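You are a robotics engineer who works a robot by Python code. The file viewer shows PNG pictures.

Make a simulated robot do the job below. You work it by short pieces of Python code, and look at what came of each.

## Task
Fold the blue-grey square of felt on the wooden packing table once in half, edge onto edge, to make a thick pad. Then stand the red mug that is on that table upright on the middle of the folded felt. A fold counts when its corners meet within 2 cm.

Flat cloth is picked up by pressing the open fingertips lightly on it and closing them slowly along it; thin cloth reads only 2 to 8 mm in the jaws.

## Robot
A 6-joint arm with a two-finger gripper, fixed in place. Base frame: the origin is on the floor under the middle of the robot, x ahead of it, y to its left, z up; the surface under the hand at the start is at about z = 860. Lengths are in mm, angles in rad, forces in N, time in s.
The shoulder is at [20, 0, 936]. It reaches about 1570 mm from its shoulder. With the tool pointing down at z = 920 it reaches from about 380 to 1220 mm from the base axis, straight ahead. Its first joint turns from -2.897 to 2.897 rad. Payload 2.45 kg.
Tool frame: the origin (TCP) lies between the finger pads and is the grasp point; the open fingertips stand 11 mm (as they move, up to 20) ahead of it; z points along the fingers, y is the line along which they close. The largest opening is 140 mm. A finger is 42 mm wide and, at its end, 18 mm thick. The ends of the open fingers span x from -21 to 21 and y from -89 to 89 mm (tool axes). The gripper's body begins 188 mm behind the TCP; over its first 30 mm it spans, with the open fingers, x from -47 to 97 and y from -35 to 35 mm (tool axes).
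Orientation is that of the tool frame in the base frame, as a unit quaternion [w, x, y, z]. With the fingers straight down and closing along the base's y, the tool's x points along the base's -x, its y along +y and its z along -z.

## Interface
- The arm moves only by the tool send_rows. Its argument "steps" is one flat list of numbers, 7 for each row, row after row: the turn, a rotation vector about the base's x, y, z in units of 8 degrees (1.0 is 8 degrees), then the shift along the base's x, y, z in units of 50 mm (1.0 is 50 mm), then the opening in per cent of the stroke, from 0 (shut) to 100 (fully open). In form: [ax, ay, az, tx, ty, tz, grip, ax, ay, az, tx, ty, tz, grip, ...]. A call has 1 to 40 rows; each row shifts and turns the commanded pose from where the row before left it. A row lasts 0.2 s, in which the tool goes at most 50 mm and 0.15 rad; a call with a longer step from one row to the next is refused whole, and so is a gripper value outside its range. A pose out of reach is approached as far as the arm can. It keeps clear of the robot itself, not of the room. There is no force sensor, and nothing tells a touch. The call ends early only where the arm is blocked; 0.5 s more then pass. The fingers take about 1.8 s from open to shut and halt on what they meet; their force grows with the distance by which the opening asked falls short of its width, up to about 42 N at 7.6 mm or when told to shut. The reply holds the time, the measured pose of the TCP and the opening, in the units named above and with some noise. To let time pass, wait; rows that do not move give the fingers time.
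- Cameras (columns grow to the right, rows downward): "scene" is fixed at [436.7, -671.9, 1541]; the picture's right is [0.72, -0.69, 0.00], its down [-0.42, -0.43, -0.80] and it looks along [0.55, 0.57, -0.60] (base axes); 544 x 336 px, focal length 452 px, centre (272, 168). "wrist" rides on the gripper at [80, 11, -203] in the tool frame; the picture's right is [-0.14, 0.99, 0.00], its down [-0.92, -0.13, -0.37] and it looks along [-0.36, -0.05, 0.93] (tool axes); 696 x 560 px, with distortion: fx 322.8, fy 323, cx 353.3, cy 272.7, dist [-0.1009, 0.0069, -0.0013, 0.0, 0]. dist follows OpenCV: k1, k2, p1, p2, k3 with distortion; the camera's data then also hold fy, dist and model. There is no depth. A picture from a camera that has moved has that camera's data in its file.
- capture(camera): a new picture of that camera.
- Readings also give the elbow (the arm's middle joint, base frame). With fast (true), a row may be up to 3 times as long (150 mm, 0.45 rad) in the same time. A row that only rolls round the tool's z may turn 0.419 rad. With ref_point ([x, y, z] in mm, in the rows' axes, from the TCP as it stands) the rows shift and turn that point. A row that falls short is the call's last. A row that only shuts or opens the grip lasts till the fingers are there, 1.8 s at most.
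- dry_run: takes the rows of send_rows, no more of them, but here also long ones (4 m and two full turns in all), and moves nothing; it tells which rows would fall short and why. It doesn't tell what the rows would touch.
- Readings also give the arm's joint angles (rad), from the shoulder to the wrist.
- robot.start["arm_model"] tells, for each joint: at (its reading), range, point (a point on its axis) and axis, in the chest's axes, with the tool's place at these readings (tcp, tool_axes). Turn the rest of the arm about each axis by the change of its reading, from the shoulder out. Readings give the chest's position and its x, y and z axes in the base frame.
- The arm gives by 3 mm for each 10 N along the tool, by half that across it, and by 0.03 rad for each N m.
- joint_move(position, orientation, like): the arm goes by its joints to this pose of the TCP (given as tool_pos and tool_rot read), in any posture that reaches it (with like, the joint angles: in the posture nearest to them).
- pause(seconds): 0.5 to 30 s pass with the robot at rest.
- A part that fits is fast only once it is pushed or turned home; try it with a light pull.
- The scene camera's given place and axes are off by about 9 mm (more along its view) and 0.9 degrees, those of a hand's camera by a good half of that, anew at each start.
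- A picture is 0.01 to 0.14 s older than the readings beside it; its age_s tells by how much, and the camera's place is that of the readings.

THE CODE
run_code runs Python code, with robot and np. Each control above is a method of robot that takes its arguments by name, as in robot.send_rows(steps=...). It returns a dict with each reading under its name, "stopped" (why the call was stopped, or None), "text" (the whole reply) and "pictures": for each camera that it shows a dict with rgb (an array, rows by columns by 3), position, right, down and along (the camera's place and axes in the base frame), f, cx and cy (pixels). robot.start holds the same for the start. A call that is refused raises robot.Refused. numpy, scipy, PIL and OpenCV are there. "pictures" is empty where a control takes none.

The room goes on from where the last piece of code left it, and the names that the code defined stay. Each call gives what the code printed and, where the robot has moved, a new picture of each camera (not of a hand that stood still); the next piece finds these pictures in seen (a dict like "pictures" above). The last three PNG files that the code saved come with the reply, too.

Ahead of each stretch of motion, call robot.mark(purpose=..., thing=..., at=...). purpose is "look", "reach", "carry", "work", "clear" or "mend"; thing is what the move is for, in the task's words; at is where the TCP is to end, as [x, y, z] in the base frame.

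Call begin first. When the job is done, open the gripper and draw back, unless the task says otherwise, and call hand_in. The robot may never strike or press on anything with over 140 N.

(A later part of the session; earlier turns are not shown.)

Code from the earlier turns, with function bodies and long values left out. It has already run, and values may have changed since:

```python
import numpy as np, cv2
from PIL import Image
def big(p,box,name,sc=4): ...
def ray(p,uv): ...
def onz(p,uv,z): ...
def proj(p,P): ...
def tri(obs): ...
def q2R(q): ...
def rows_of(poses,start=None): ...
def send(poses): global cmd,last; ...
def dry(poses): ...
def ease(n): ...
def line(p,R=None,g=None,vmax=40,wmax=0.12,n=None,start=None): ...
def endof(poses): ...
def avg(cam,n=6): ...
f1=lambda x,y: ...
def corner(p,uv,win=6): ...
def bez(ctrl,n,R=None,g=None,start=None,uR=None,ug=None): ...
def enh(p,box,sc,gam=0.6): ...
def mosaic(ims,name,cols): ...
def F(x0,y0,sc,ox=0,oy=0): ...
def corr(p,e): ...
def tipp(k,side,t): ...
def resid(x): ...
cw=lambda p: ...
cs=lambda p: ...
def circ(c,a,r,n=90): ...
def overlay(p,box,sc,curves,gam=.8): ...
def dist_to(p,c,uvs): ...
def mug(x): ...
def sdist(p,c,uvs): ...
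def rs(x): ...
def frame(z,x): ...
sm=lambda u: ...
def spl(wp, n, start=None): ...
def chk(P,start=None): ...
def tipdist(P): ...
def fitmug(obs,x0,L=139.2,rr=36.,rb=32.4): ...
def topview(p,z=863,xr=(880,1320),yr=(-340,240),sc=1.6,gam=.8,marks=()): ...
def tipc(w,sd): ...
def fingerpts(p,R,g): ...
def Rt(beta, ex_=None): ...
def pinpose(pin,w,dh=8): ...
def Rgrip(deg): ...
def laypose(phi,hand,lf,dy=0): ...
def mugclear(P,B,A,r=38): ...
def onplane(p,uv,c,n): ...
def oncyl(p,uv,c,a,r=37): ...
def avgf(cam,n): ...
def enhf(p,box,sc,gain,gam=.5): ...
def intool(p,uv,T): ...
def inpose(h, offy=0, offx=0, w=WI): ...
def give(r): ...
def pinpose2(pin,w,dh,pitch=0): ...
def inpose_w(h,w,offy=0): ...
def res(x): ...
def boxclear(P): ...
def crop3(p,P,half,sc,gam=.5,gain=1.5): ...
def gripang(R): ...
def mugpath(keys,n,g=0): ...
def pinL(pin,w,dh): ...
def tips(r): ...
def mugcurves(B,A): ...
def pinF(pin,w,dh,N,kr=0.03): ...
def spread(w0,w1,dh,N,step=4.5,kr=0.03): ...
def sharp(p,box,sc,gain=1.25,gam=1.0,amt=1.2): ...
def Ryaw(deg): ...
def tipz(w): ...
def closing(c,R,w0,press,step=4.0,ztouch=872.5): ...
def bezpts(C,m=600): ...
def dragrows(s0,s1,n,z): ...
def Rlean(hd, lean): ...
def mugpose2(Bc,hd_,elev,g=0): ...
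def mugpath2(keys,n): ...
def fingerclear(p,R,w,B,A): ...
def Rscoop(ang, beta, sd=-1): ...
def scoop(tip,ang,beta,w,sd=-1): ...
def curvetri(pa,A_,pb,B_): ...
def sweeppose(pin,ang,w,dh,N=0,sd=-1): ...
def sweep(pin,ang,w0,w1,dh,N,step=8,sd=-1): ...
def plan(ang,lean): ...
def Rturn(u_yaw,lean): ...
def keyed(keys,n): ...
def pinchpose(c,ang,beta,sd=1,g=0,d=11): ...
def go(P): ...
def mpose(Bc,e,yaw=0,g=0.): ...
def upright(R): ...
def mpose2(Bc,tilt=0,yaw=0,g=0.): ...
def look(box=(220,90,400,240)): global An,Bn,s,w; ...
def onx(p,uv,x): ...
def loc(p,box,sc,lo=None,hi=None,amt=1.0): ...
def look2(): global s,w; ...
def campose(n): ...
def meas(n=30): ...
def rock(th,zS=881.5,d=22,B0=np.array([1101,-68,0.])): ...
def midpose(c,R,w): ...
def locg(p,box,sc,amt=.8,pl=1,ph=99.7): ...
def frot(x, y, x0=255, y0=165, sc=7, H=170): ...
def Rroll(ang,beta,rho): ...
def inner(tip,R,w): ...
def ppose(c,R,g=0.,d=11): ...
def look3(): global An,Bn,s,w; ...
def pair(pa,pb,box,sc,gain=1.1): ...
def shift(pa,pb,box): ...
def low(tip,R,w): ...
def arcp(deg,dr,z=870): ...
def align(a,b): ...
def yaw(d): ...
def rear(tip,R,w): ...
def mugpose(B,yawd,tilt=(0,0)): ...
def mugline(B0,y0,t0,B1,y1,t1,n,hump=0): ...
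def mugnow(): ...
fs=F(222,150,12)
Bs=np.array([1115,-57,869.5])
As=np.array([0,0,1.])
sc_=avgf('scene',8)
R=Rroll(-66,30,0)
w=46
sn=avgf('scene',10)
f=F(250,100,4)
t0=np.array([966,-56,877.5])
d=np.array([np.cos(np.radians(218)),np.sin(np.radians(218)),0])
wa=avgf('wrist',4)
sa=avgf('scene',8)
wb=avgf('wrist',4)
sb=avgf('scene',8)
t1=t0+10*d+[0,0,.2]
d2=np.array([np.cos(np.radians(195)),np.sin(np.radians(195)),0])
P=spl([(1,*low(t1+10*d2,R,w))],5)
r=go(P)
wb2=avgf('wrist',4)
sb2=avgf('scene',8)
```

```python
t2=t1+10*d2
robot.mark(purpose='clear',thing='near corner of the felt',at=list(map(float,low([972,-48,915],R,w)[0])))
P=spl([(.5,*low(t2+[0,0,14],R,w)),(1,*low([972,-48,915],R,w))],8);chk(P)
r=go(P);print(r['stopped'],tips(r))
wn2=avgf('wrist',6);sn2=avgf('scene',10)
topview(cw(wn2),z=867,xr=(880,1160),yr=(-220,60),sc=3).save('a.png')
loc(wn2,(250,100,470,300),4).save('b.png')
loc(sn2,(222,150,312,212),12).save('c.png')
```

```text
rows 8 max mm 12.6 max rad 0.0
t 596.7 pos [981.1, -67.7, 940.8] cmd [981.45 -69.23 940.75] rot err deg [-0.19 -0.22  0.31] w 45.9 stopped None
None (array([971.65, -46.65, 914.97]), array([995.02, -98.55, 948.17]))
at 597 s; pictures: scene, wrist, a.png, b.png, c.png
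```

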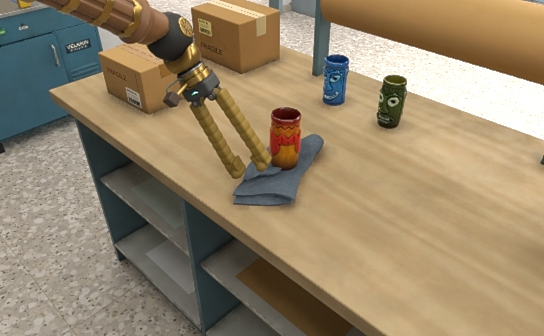

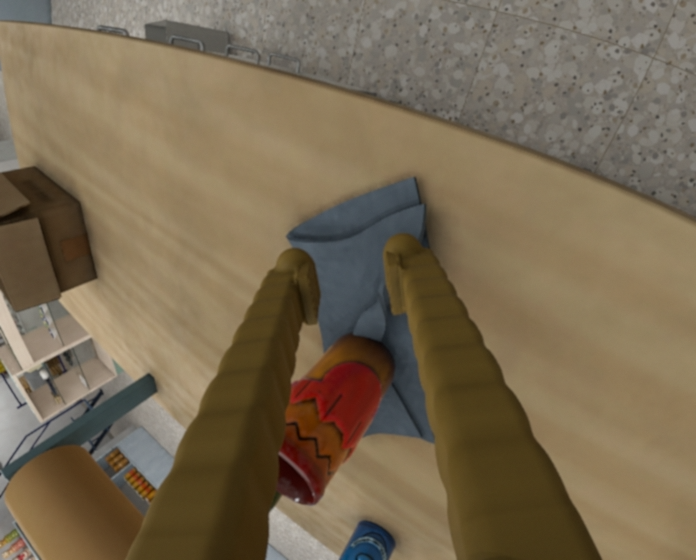

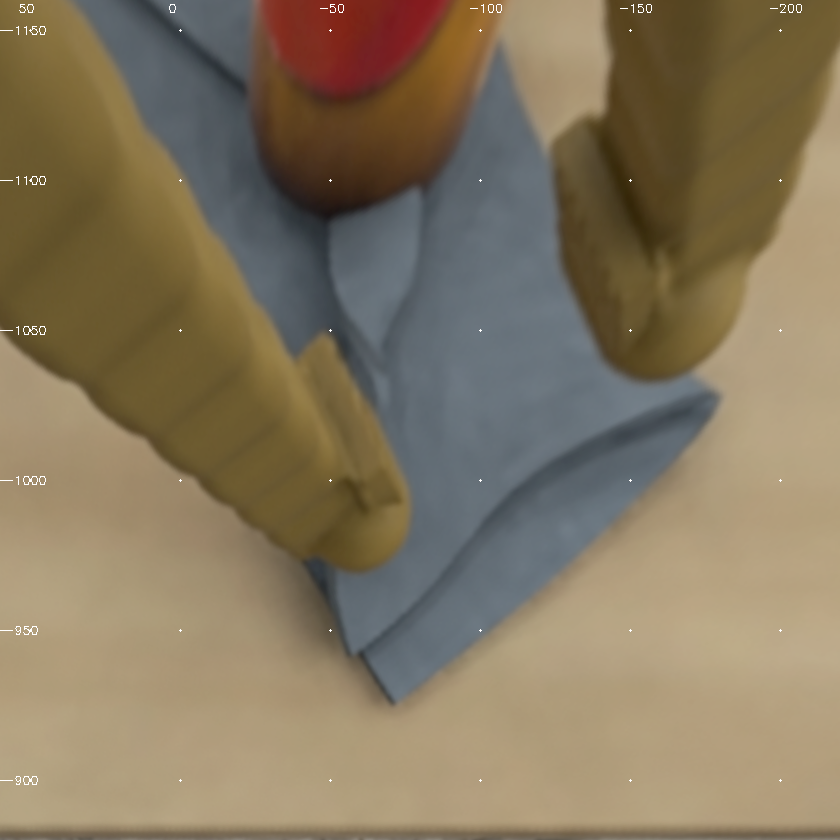

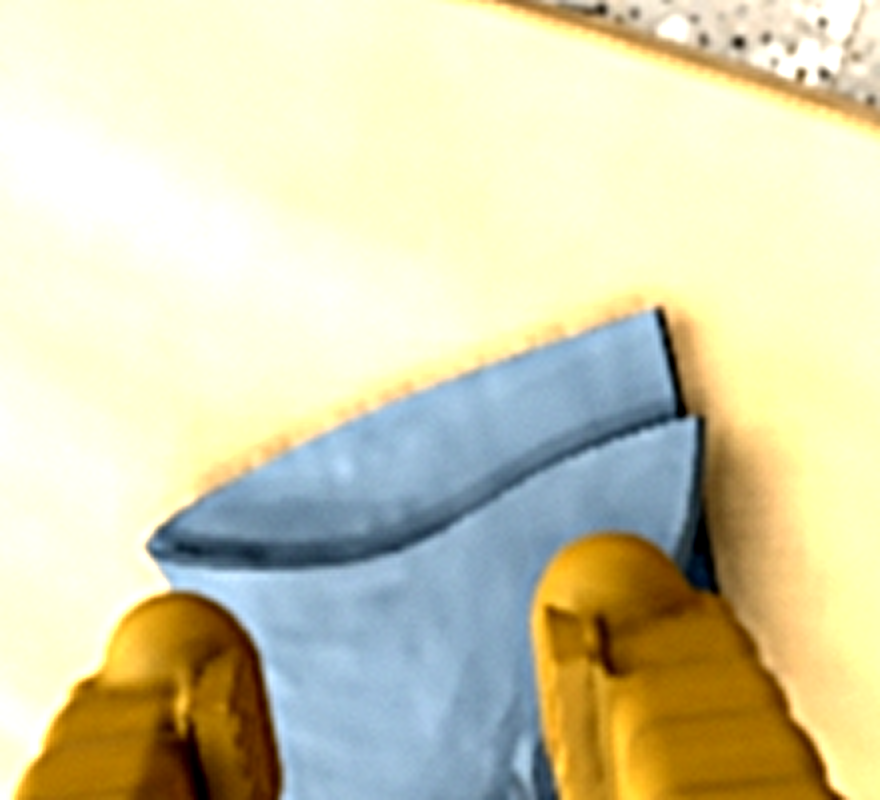

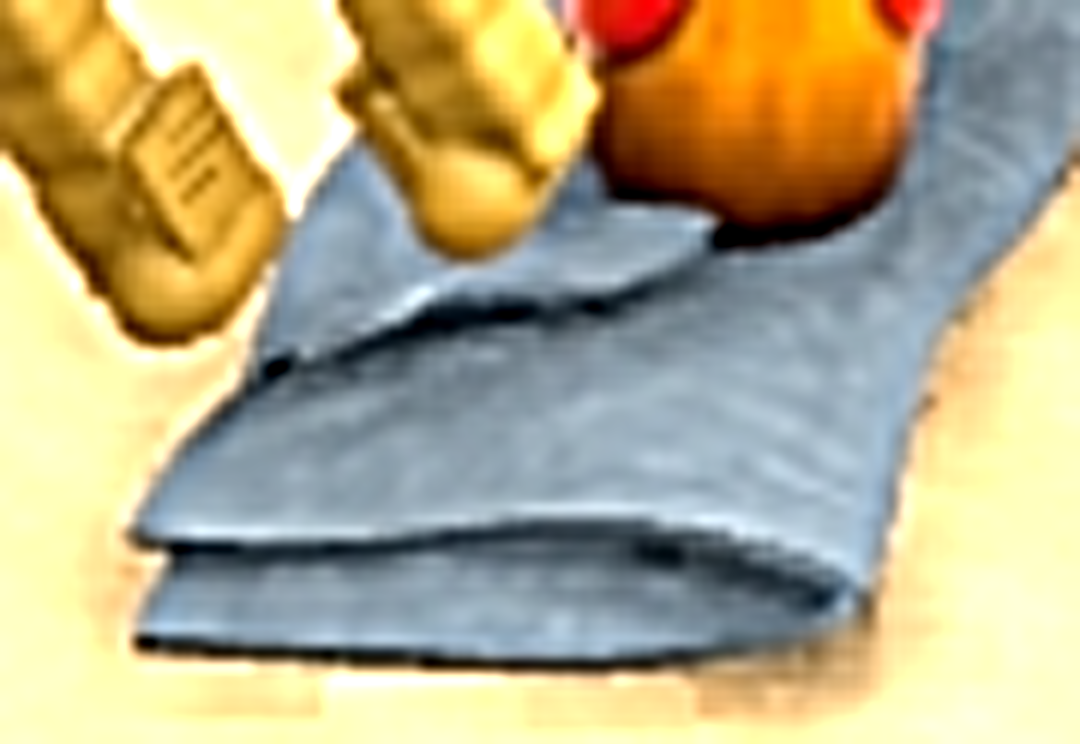

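```python
W=cw(wn2);S=cs(sn2)
NR,e=tri([(W,f(661,308)),(S,fs(134,643))]);print(NR.round(1),e)
NL,e=tri([(W,f(704,416)),(S,fs(130,539))]);print(NL.round(1),e,(NL-NR).round(1),np.linalg.norm(NL-NR))
ims=[topview(cw(p),z=866,xr=(1040,1230),yr=(-50,80),sc=3) for p in (wa,wb,wb2)]
im=Image.new('RGB',(sum(i.width for i in ims),ims[0].height))
x=0
for i in ims: im.paste(i,(x,0));x+=i.width
im.save('a.png')
ims=[topview(cs(p),z=865,xr=(900,1160),yr=(-200,60),sc=2.4) for p in (sc_,sn2)]
im=Image.new('RGB',(sum(i.width for i in ims),ims[0].height))
x=0
for i in ims: im.paste(i,(x,0));x+=i.width
im.save('b.png')
```

```text
[926.  -71.8 863.4] [np.float64(0.08236117960442803), np.float64(0.08236117960464362)]
[940.1 -55.2 870.8] [np.float64(0.29156899002687914), np.float64(0.29156899002693054)] [14.  16.6  7.4] 22.97885938941298
at 597 s; pictures: a.png, b.png
```

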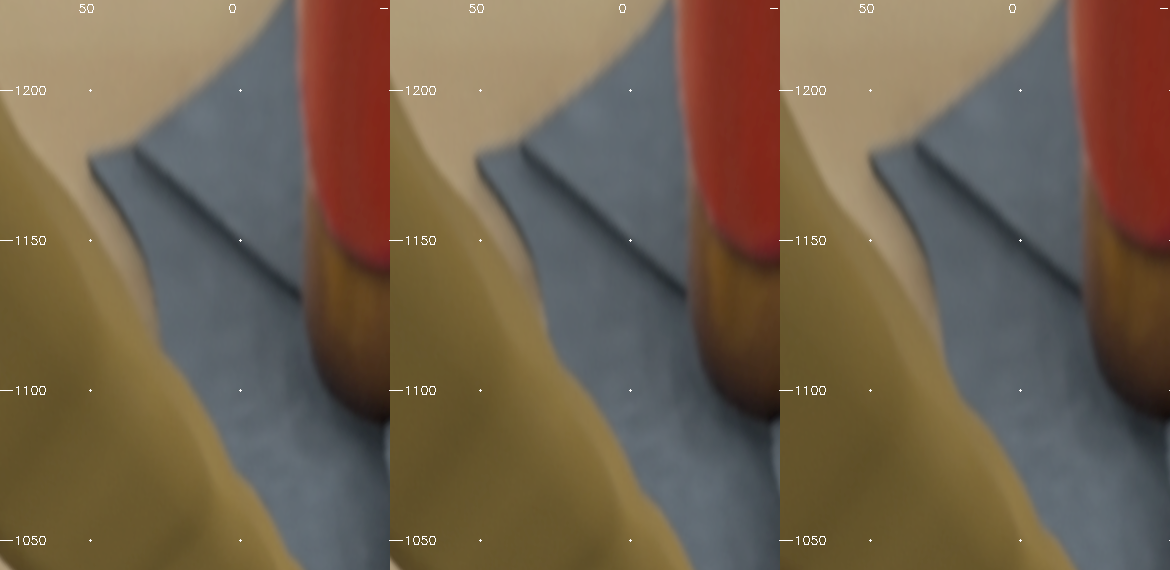

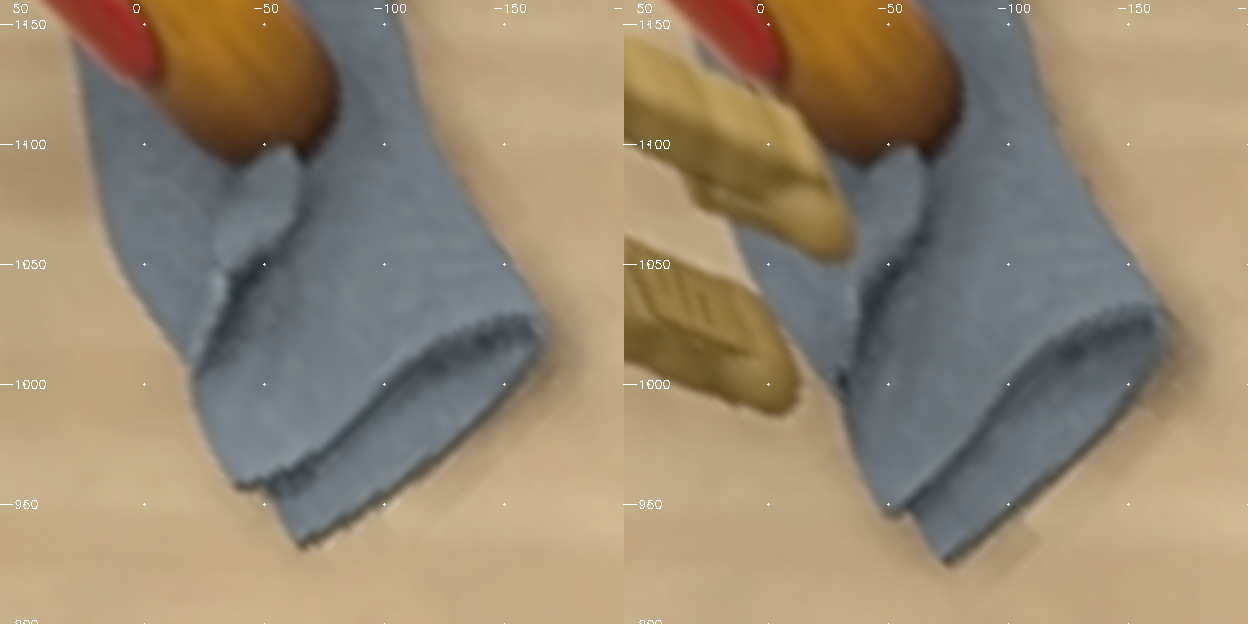

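```python
print([onz(S,fs(*uv),865).round(1).tolist() for uv in [(134,643),(170,560),(255,365),(270,290)]])
R=Rroll(-57,34,0);w=46
t0=np.array([997,-33,872.]);d=np.array([np.cos(np.radians(50)),np.sin(np.radians(50)),0])
for t in(t0,t0+20*d): print(fingerclear(*low(t,R,w)[:2],w,Bs,As),(low(t,R,w)[0]+R.apply(tipc(w,-1))).round(1))
robot.mark(purpose='work',thing='lower layer of the felt',at=list(map(float,low(t0+16*d,R,w)[0])))
P=spl([(.55,*low(t0+[-3,5,26],R,w)),(1,*low(t0+[0,0,.8],R,w))],8);chk(P)
r=go(P);print(r['stopped'],tips(r),give(r))
wa=avgf('wrist',4);sa=avgf('scene',8)
topview(cw(wa),z=866,xr=(880,1160),yr=(-220,60),sc=3).save('a.png')
pair(sn2,sa,(222,140,312,212),7).save('c.png')
```

```text
[[925.0, -73.2, 865.0], [946.0, -60.0, 865.0], [998.5, -27.1, 865.0], [1017.5, -11.0, 865.0]]
[(np.float64(31.4), 39), (np.float64(68.9), 2)] [1026.8  -78.9  908.9]
[(np.float64(17.1), 39), (np.float64(62.3), 2)] [1039.7  -63.6  908.9]
rows 8 max mm 11.7 max rad 0.056
t 598.6 pos [1009.0, -49.6, 900.0] cmd [1008.65  -50.93  900.11] rot err deg [ 0.07 -0.23  0.38] w 46.0 stopped None
None (array([997.35, -31.71, 872.67]), array([1027.3 ,  -77.45,  909.63])) 0.42709433156128007
at 599 s; pictures: scene, wrist, a.png, c.png
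```

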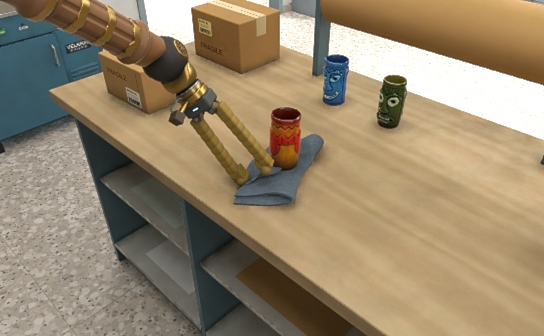

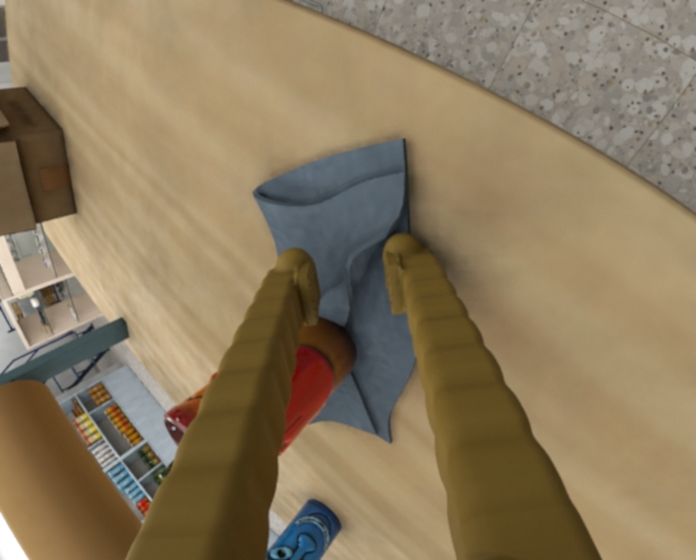

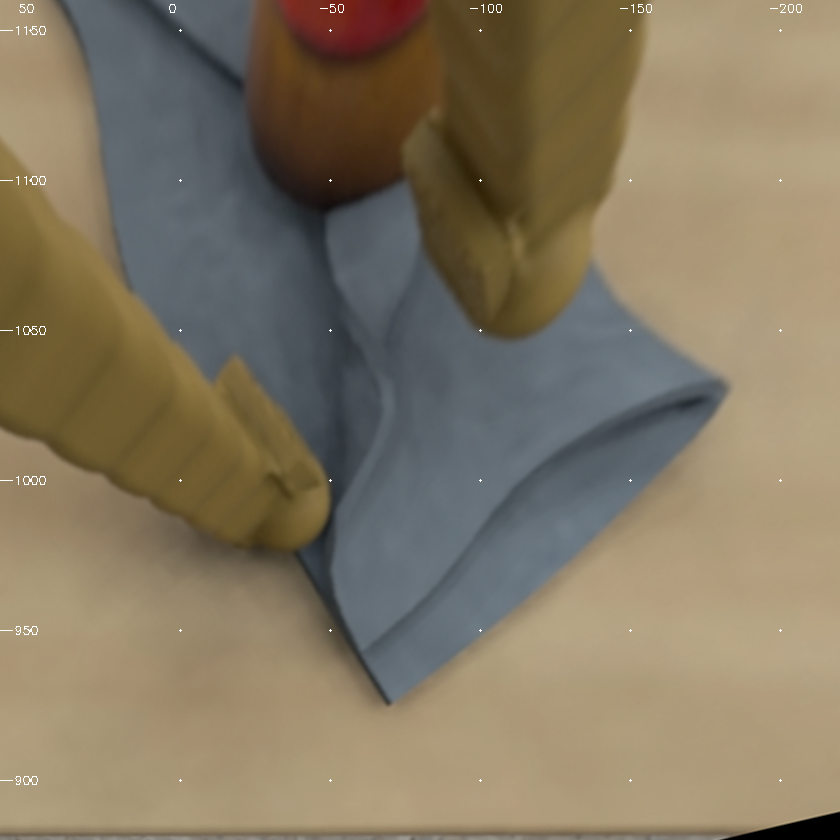

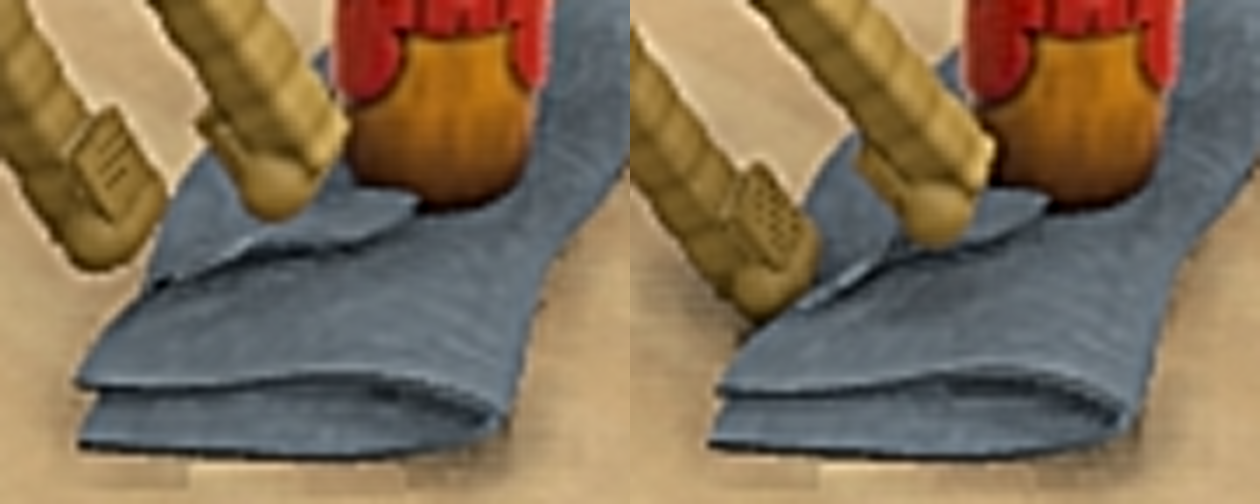

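```python
d=np.array([np.cos(np.radians(42)),np.sin(np.radians(42)),0])
P=spl([(.25,*low(t0+[0,0,-.3],R,w)),(1,*low(t0+12*d+[0,0,-.3],R,w))],7);chk(P)
r=go(P);print(r['stopped'],tips(r),give(r))
wb=avgf('wrist',4);sb=avgf('scene',8)
print(shift(sn,sb,(282,106,302,124)))
topview(cw(wb),z=866,xr=(880,1200),yr=(-220,80),sc=3).save('a.png')
pair(sa,sb,(222,140,312,212),7).save('c.png')
```

```text
rows 7 max mm 3.4 max rad 0.0
t 600.2 pos [1016.9, -42.7, 899.4] cmd [1017.56  -42.9   899.01] rot err deg [-0.22  0.24  0.59] w 45.3 stopped None
None (array([1005.12,  -25.24,  872.25]), array([1035.22,  -70.2 ,  908.81])) 0.6218307136182927
(array([0.01, 0.01], dtype=float32), 0.999588618156029)
at 601 s; pictures: scene, wrist, a.png, c.png
```

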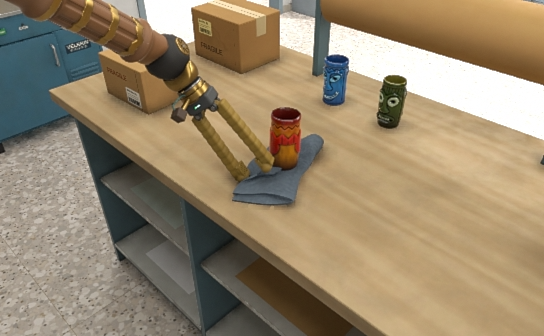

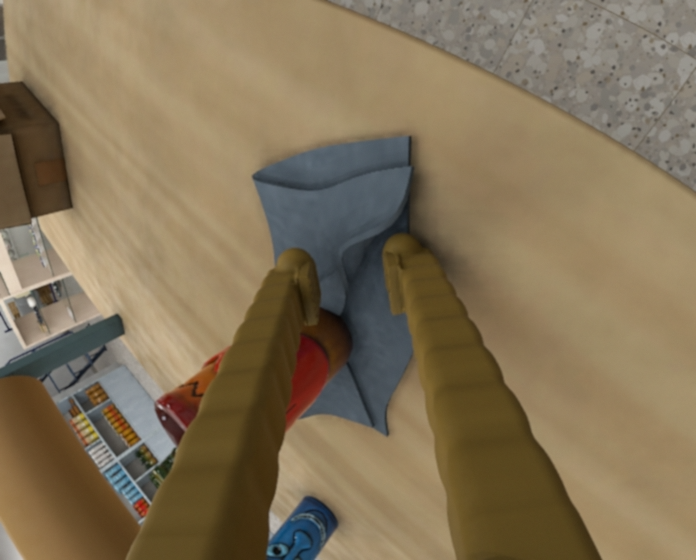

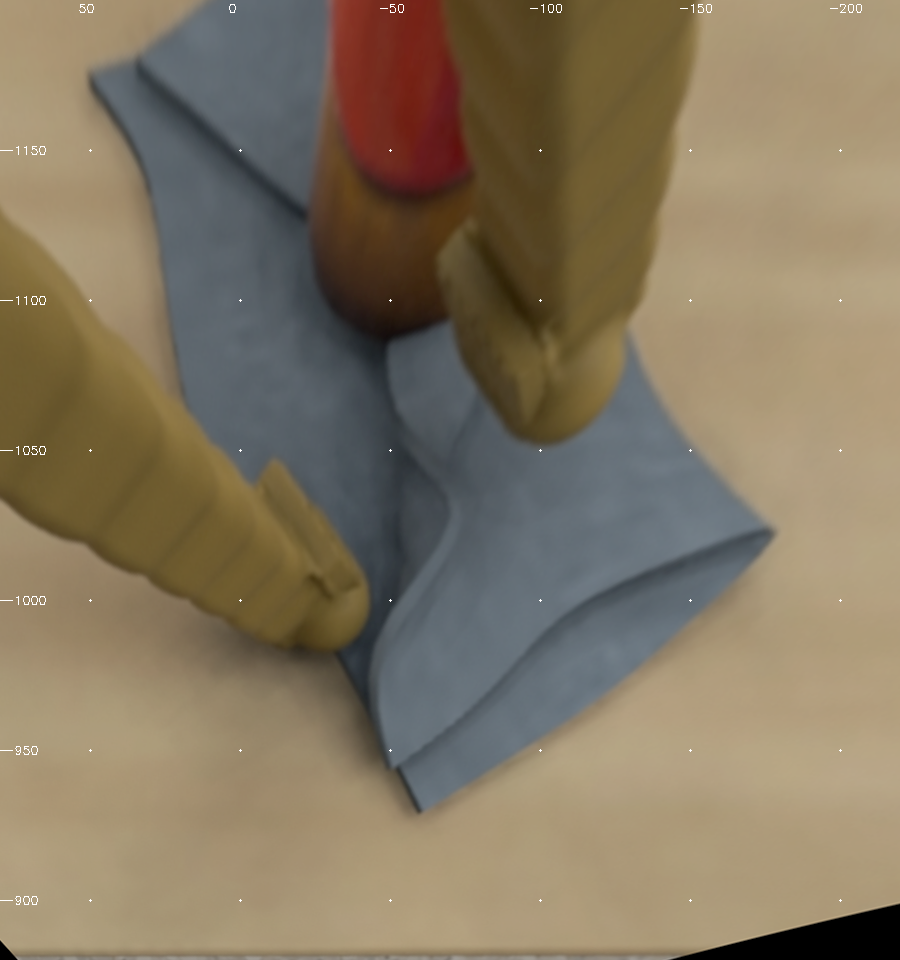

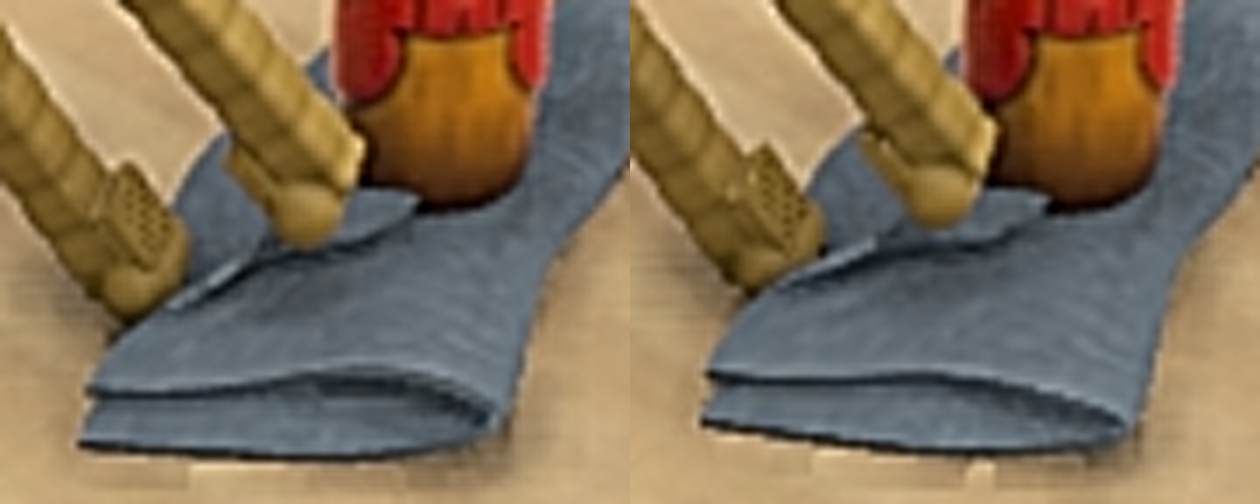

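```python
t1=t0+12*d+[0,0,-.3];d2=np.array([np.cos(np.radians(22)),np.sin(np.radians(22)),0])
print(fingerclear(*low(t1+10*d2,R,w)[:2],w,Bs,As))
P=spl([(1,*low(t1+10*d2,R,w))],5);chk(P)
r=go(P);print(r['stopped'],tips(r),give(r))
wb2=avgf('wrist',4);sb2=avgf('scene',8)
print(shift(sn,sb2,(282,106,302,124)))
topview(cw(wb2),z=866,xr=(880,1200),yr=(-220,80),sc=3).save('a.png')
pair(sb,sb2,(222,140,312,212),7).save('c.png')
```

```text
[(np.float64(11.9), 39), (np.float64(56.0), 2)]
rows 5 max mm 3.0 max rad 0.0
t 601.9 pos [1025.8, -38.4, 901.0] cmd [1026.84  -39.16  899.01] rot err deg [-0.07  0.25  0.46] w 45.6 stopped None
None (array([1013.99,  -20.74,  873.82]), array([1044.13,  -66.06,  910.43])) 2.3213205781300035
(array([ 0.03, -0.06], dtype=float32), 0.9947593253161474)
at 602 s; pictures: scene, wrist, a.png, c.png
```

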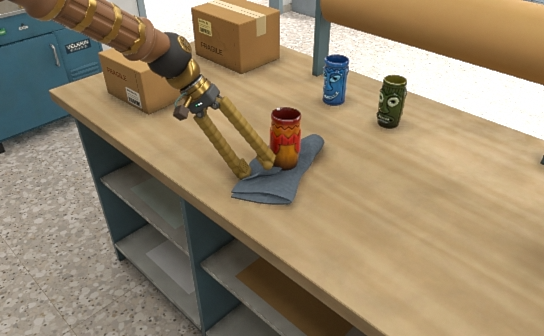

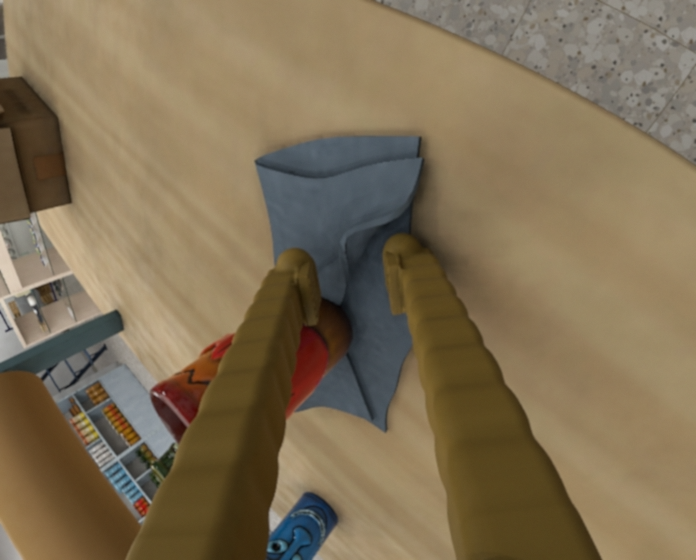

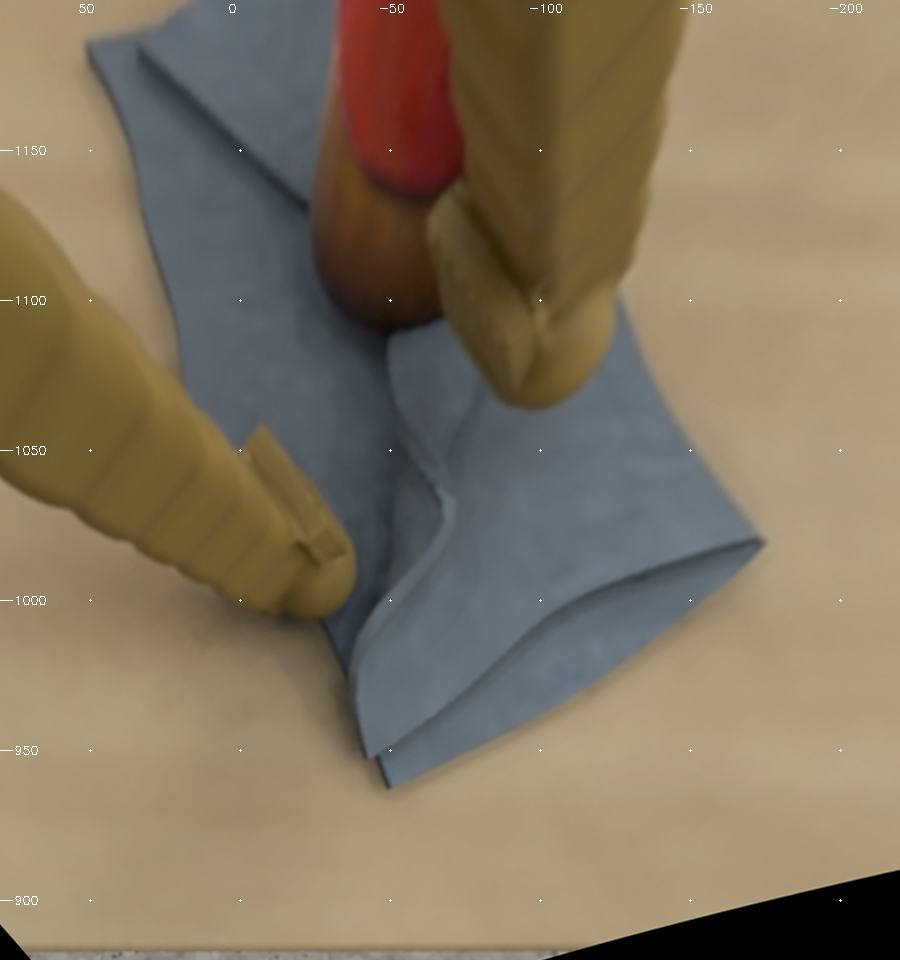

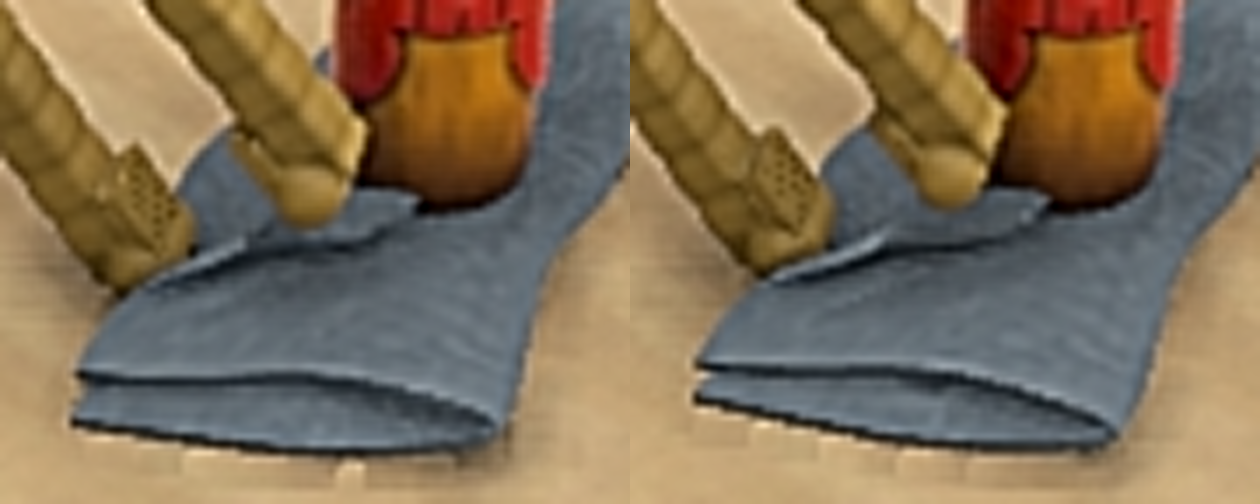

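```python
t2=t1+10*d2
tH=np.array([1012,2,912.])
robot.mark(purpose='clear',thing='lower layer of the felt',at=list(map(float,low(tH,R,w)[0])))
P=spl([(.45,*low(t2+[-1,2,13],R,w)),(1,*low(tH,R,w))],8);chk(P)
print(min(min(c[0] for c in fingerclear(p,R_,w,Bs,As)) for p,R_,g in P))
r=go(P);print(r['stopped'],tips(r))
wn3=avgf('wrist',6);sn3=avgf('scene',10)
print(shift(sn,sn3,(282,106,302,124)))
topview(cw(wn3),z=866,xr=(880,1220),yr=(-220,80),sc=3).save('a.png')
loc(wn3,(220,90,440,250),5).save('b.png')
loc(sn3,(222,150,312,212),12).save('c.png')
```

```text
rows 8 max mm 10.7 max rad 0.0
11.8
t 604.0 pos [1023.5, -14.2, 936.9] cmd [1023.65  -15.93  939.31] rot err deg [-0.22 -0.14  0.57] w 46.0 stopped None
None (array([1011.74,    3.51,  909.49]), array([1041.91,  -41.94,  946.65]))
(array([-0.05, -0.08], dtype=float32), 0.9947855826873803)
at 604 s; pictures: scene, wrist, a.png, b.png, c.png
```

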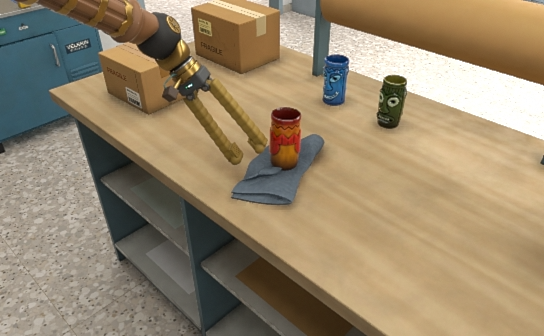

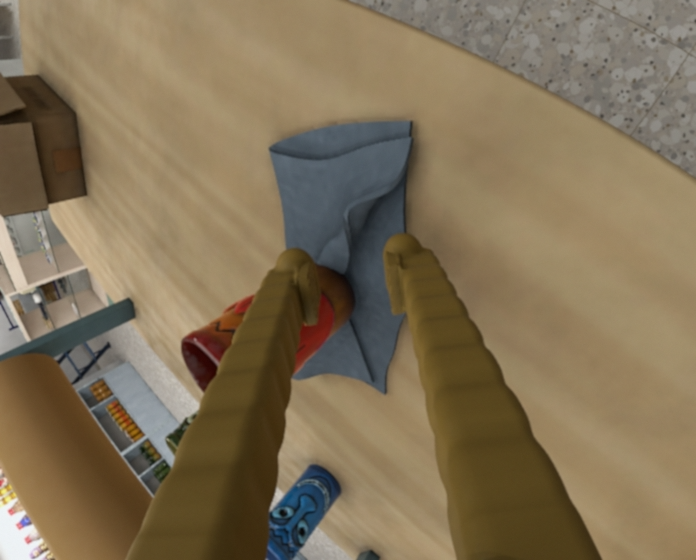

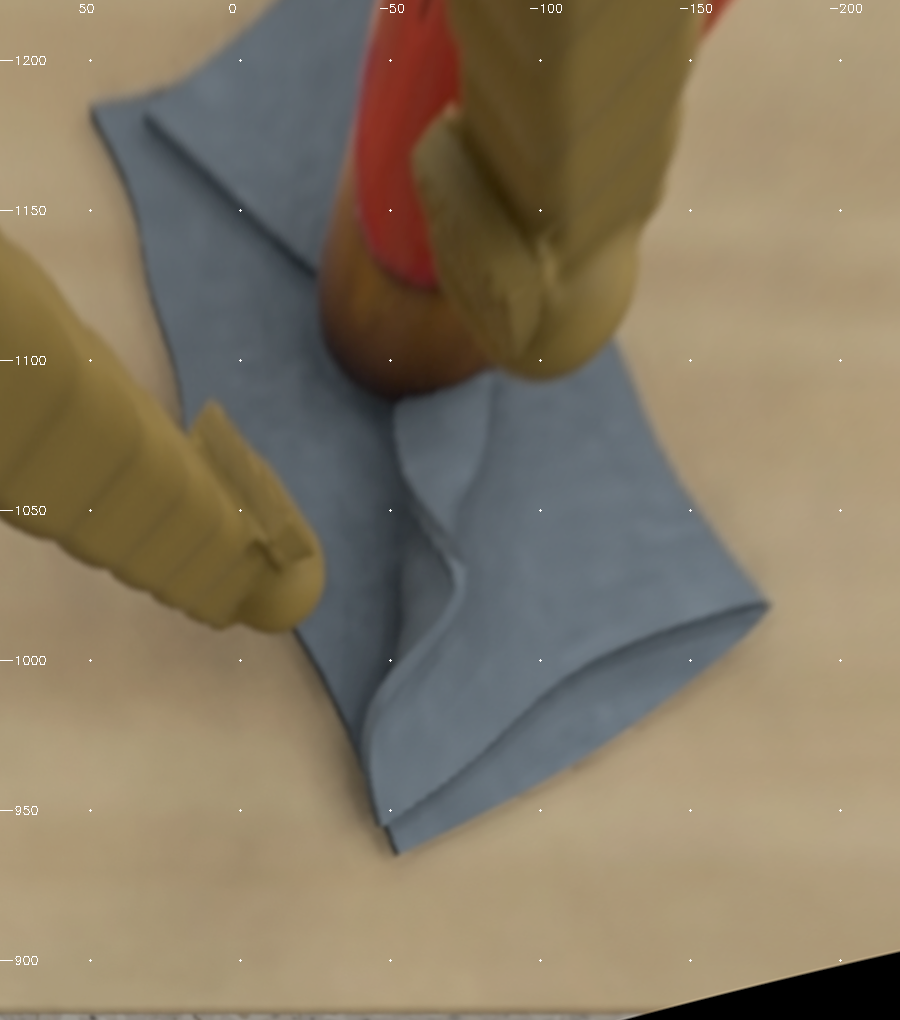

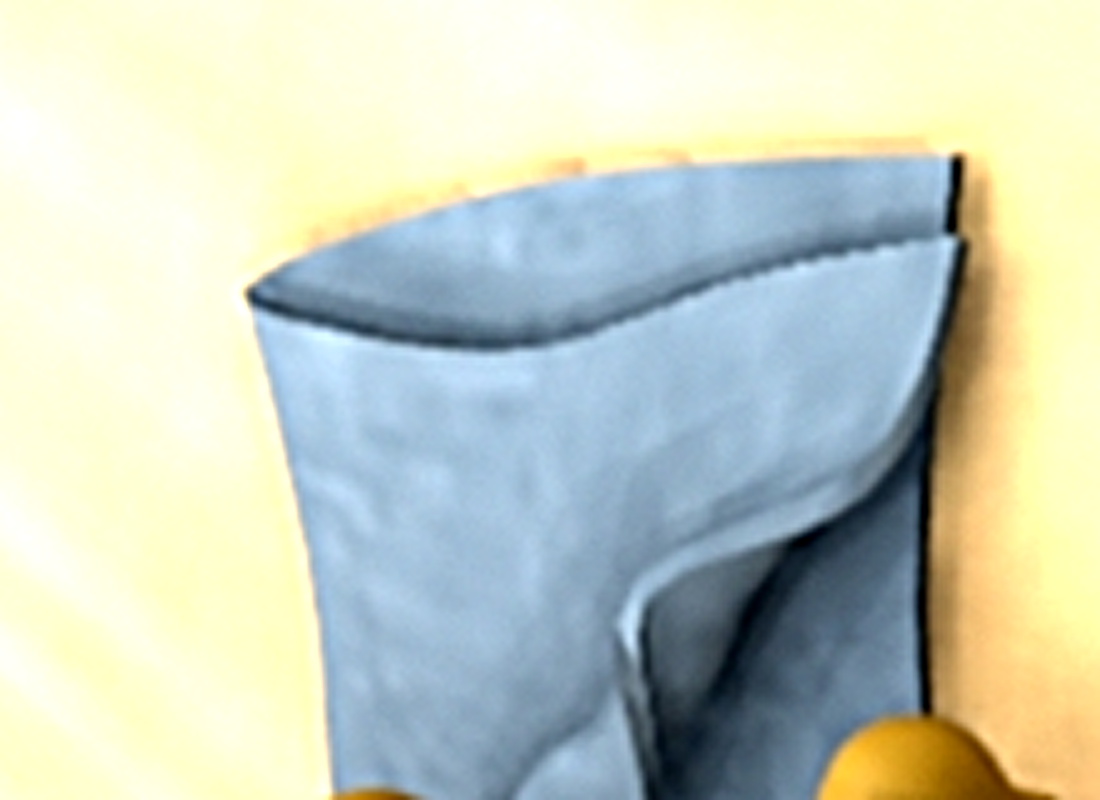

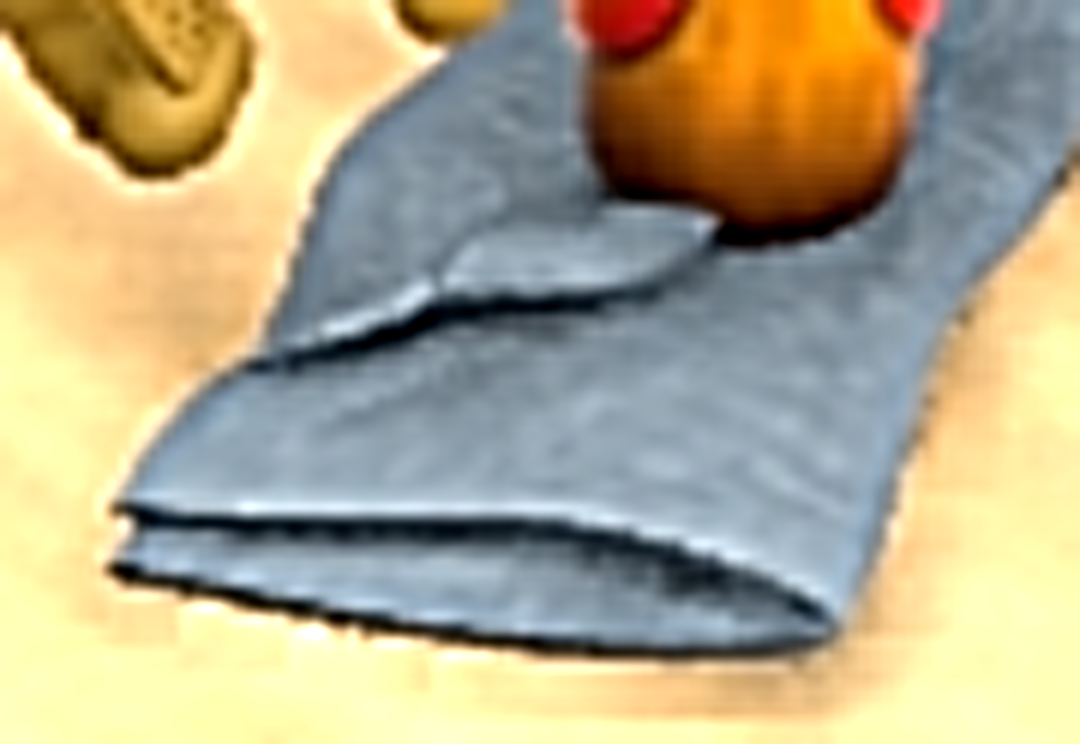

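```python
W=cw(wn3);S=cs(sn3);f=F(220,90,5)
NR,e=tri([(W,f(962,156)),(S,fs(110,567))]);print(NR.round(1),e)
NL,e=tri([(W,f(964,237)),(S,fs(113,506))]);print(NL.round(1),e,(NL-NR).round(1),np.linalg.norm(NL-NR))
loc(wn3,(320,320,410,410),10).save('b.png')
loc(wb2,(320,360,410,450),10).save('a.png')
print(W['position'])
```

```text
[936.  -52.7 864.4] [np.float64(0.8691864248082759), np.float64(0.8691864248085105)]
[944.  -45.  870.4] [np.float64(0.8341961996368608), np.float64(0.8341961996373707)] [8.1 7.7 6. ] 12.672782252736917
[ 890.31   39.62 1093.07]
at 604 s; pictures: b.png, a.png
```

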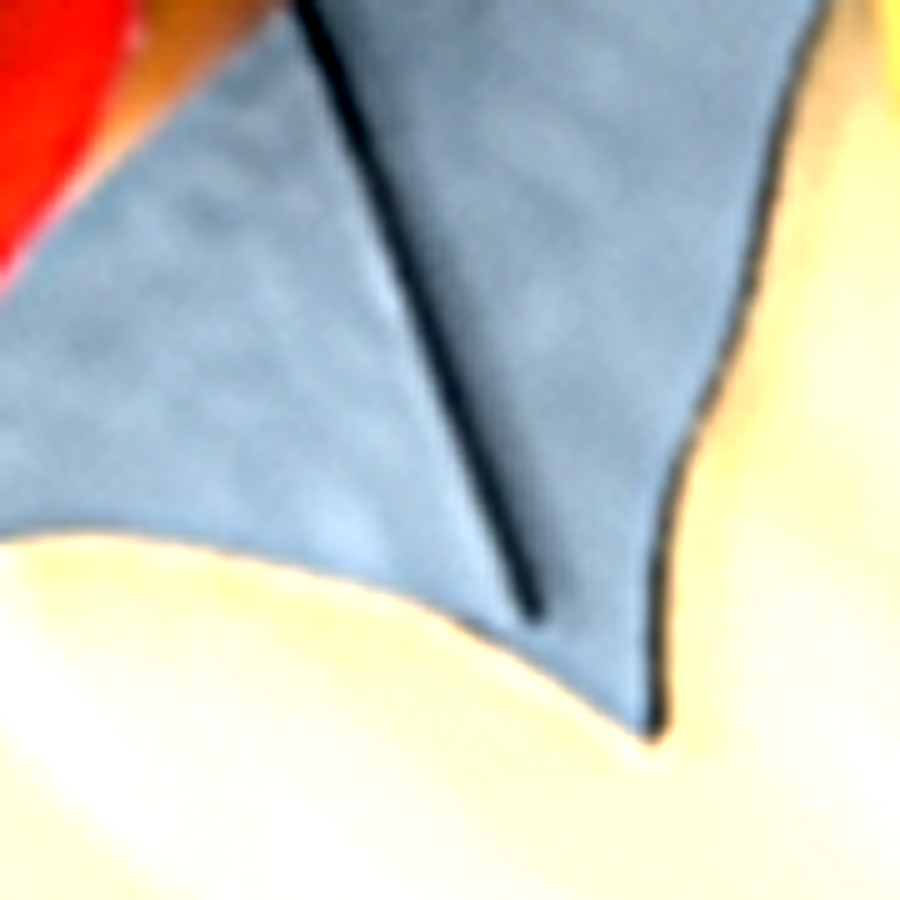

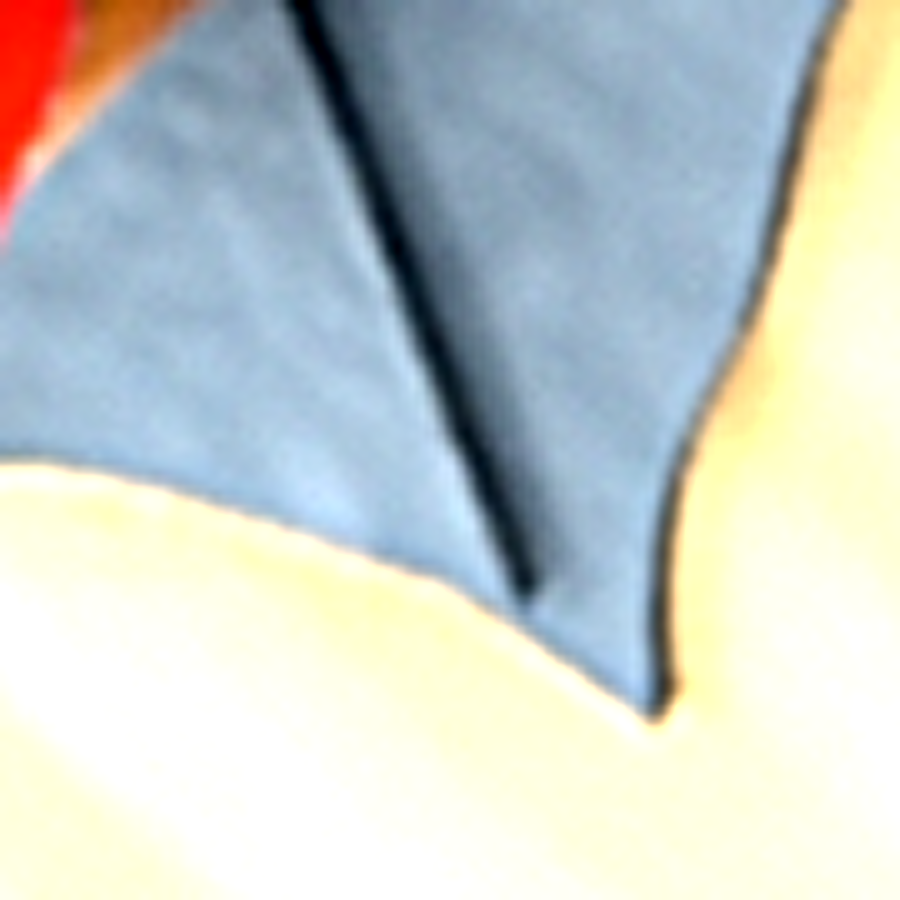

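```python
f=F(320,320,10)
FR=onz(W,f(656,738),864);print(FR.round(1))
for z in(868,869.5,871,873):
    FL=onz(W,f(535,622),z);print(FL.round(1),(FR-FL).round(1),np.linalg.norm(FR-FL).round(1))
print([onz(W,f(*uv),864).round(1).tolist() for uv in [(655,600),(675,470),(735,330),(790,120),(560,680),(450,615)]])
print([onz(W,f(*uv),870).round(1).tolist() for uv in [(440,370),(300,0),(300,568),(100,532)]])
```

```text
[1185.4   50.   864. ]
[1178.6   32.1  868. ] [ 6.8 17.8 -4. ] 19.5
[1176.7   32.2  869.5] [ 8.8 17.8 -5.5] 20.6
[1174.7   32.2  871. ] [10.7 17.7 -7. ] 21.9
[1172.2   32.3  873. ] [13.2 17.7 -9. ] 23.8
[[1167.5, 40.6, 864.0], [1149.5, 34.0, 864.0], [1127.8, 30.4, 864.0], [1101.0, 22.9, 864.0], [1188.7, 38.0, 864.0], [1192.7, 24.1, 864.0]]
[[1154.3, 8.8, 870.0], [1124.5, -23.5, 870.0], [1196.4, 7.8, 870.0], [1217.2, -14.5, 870.0]]
at 604 s; pictures: none, as the robot has not moved
```

```python
R0=R;R=Rroll(-46,30,0);w=46
t0=np.array([1161,33.5,872.]);d=np.array([np.cos(np.radians(236)),np.sin(np.radians(236)),0])
print(fingerclear(*low(t0+16*d,R,w)[:2],w,Bs,As))
robot.mark(purpose='work',thing='lower far corner of the felt',at=list(map(float,low(t0+14*d,R,w)[0])))
P=spl([(.38,*low([1075,68,916],Rroll(-52,32,0),w)),(.76,*low(t0+[-6,7,17],R,w)),(1,*low(t0+[0,0,1],R,w))],15);chk(P)
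print(min(min(c[0] for c in fingerclear(p,R_,w,Bs,As)) for p,R_,g in P))
r=go(P);print(r['stopped'],tips(r),give(r))
wa=avgf('wrist',4);sa=avgf('scene',8)
loc(wa,(290,130,490,330),4).save('a.png')
topview(cw(wa),z=866,xr=(1040,1300),yr=(-140,100),sc=3).save('b.png')
```

```text
[(np.float64(19.8), 72), (np.float64(30.3), 11)]
rows 15 max mm 22.2 max rad 0.026
15.0
t 607.2 pos [1176.4, 17.3, 898.8] cmd [1177.14   16.78  898.75] rot err deg [ 0.1  -0.01  0.29] w 45.7 stopped None
None (array([1160.27,   33.88,  873.14]), array([1199.99,   -6.91,  905.93])) 0.484950597512569
at 607 s; pictures: scene, wrist, a.png, b.png
```

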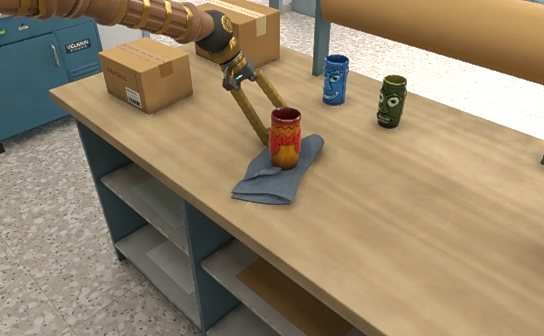

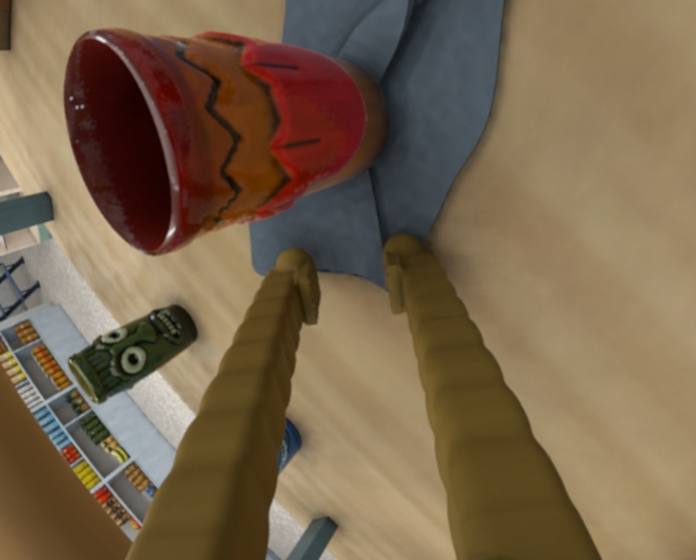

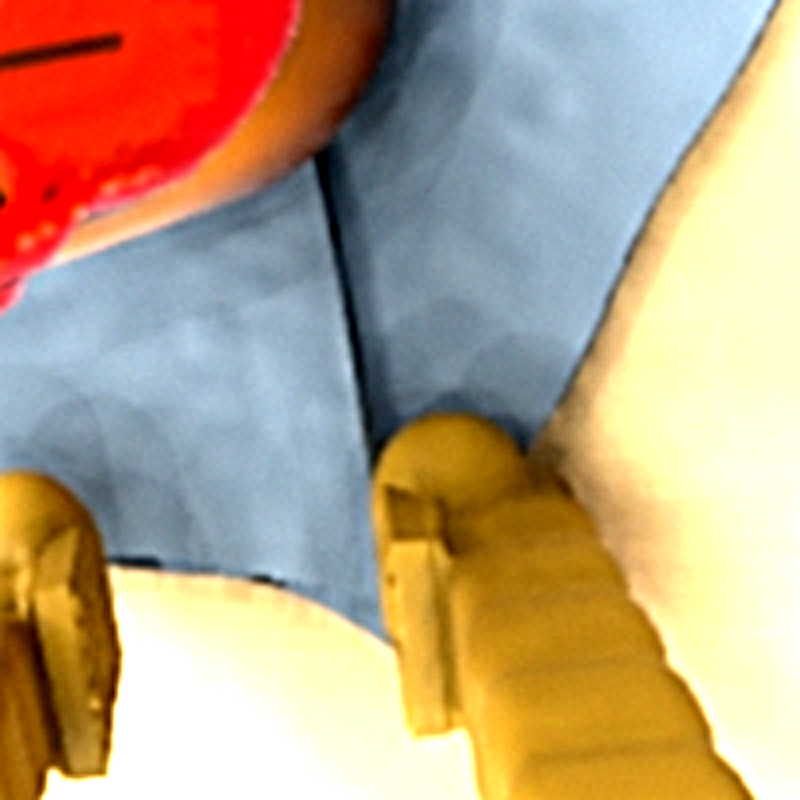

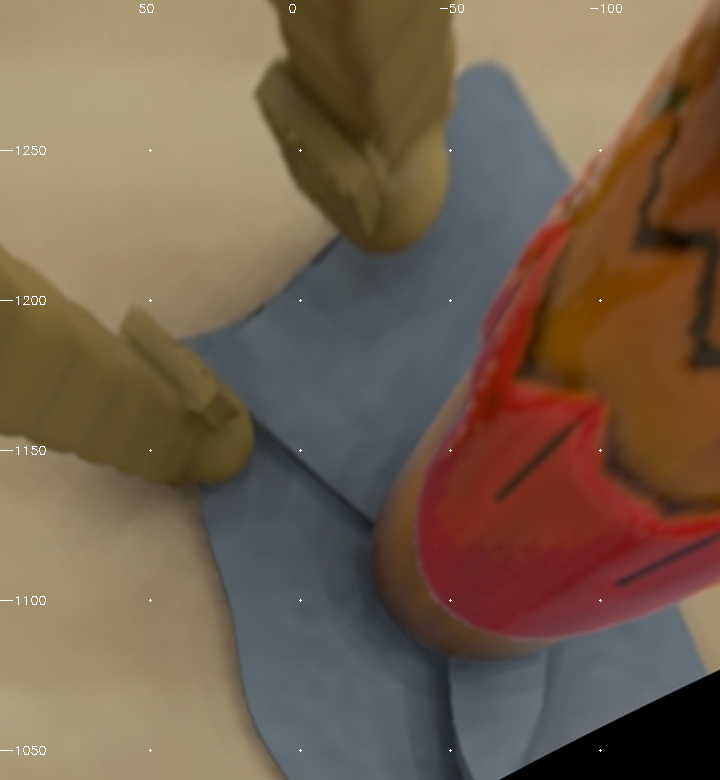

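```python
d=np.array([np.cos(np.radians(233)),np.sin(np.radians(233)),0])
P=spl([(.25,*low(t0+[0,0,-.3],R,w)),(1,*low(t0+13*d+[0,0,-.3],R,w))],8);chk(P)
r=go(P);print(r['stopped'],tips(r),give(r))
wb=avgf('wrist',4);sb=avgf('scene',8)
print(shift(sa,sb,(282,106,302,124)))
loc(wb,(290,130,490,330),4).save('a.png')
topview(cw(wb),z=866,xr=(1040,1300),yr=(-140,100),sc=3).save('b.png')
pair(sa,sb,(222,140,312,212),7).save('c.png')
```

```text
rows 8 max mm 3.1 max rad 0.0
t 609.1 pos [1170.0, 7.9, 898.9] cmd [1169.32    6.4   897.45] rot err deg [ 0.29 -0.09  0.18] w 45.7 stopped None
None (array([1153.94,   24.6 ,  873.27]), array([1193.54,  -16.37,  905.98])) 1.5562199094494984
(array([-0.28, -0.05], dtype=float32), 0.9911886757397874)
at 609 s; pictures: scene, wrist, a.png, b.png, c.png
```

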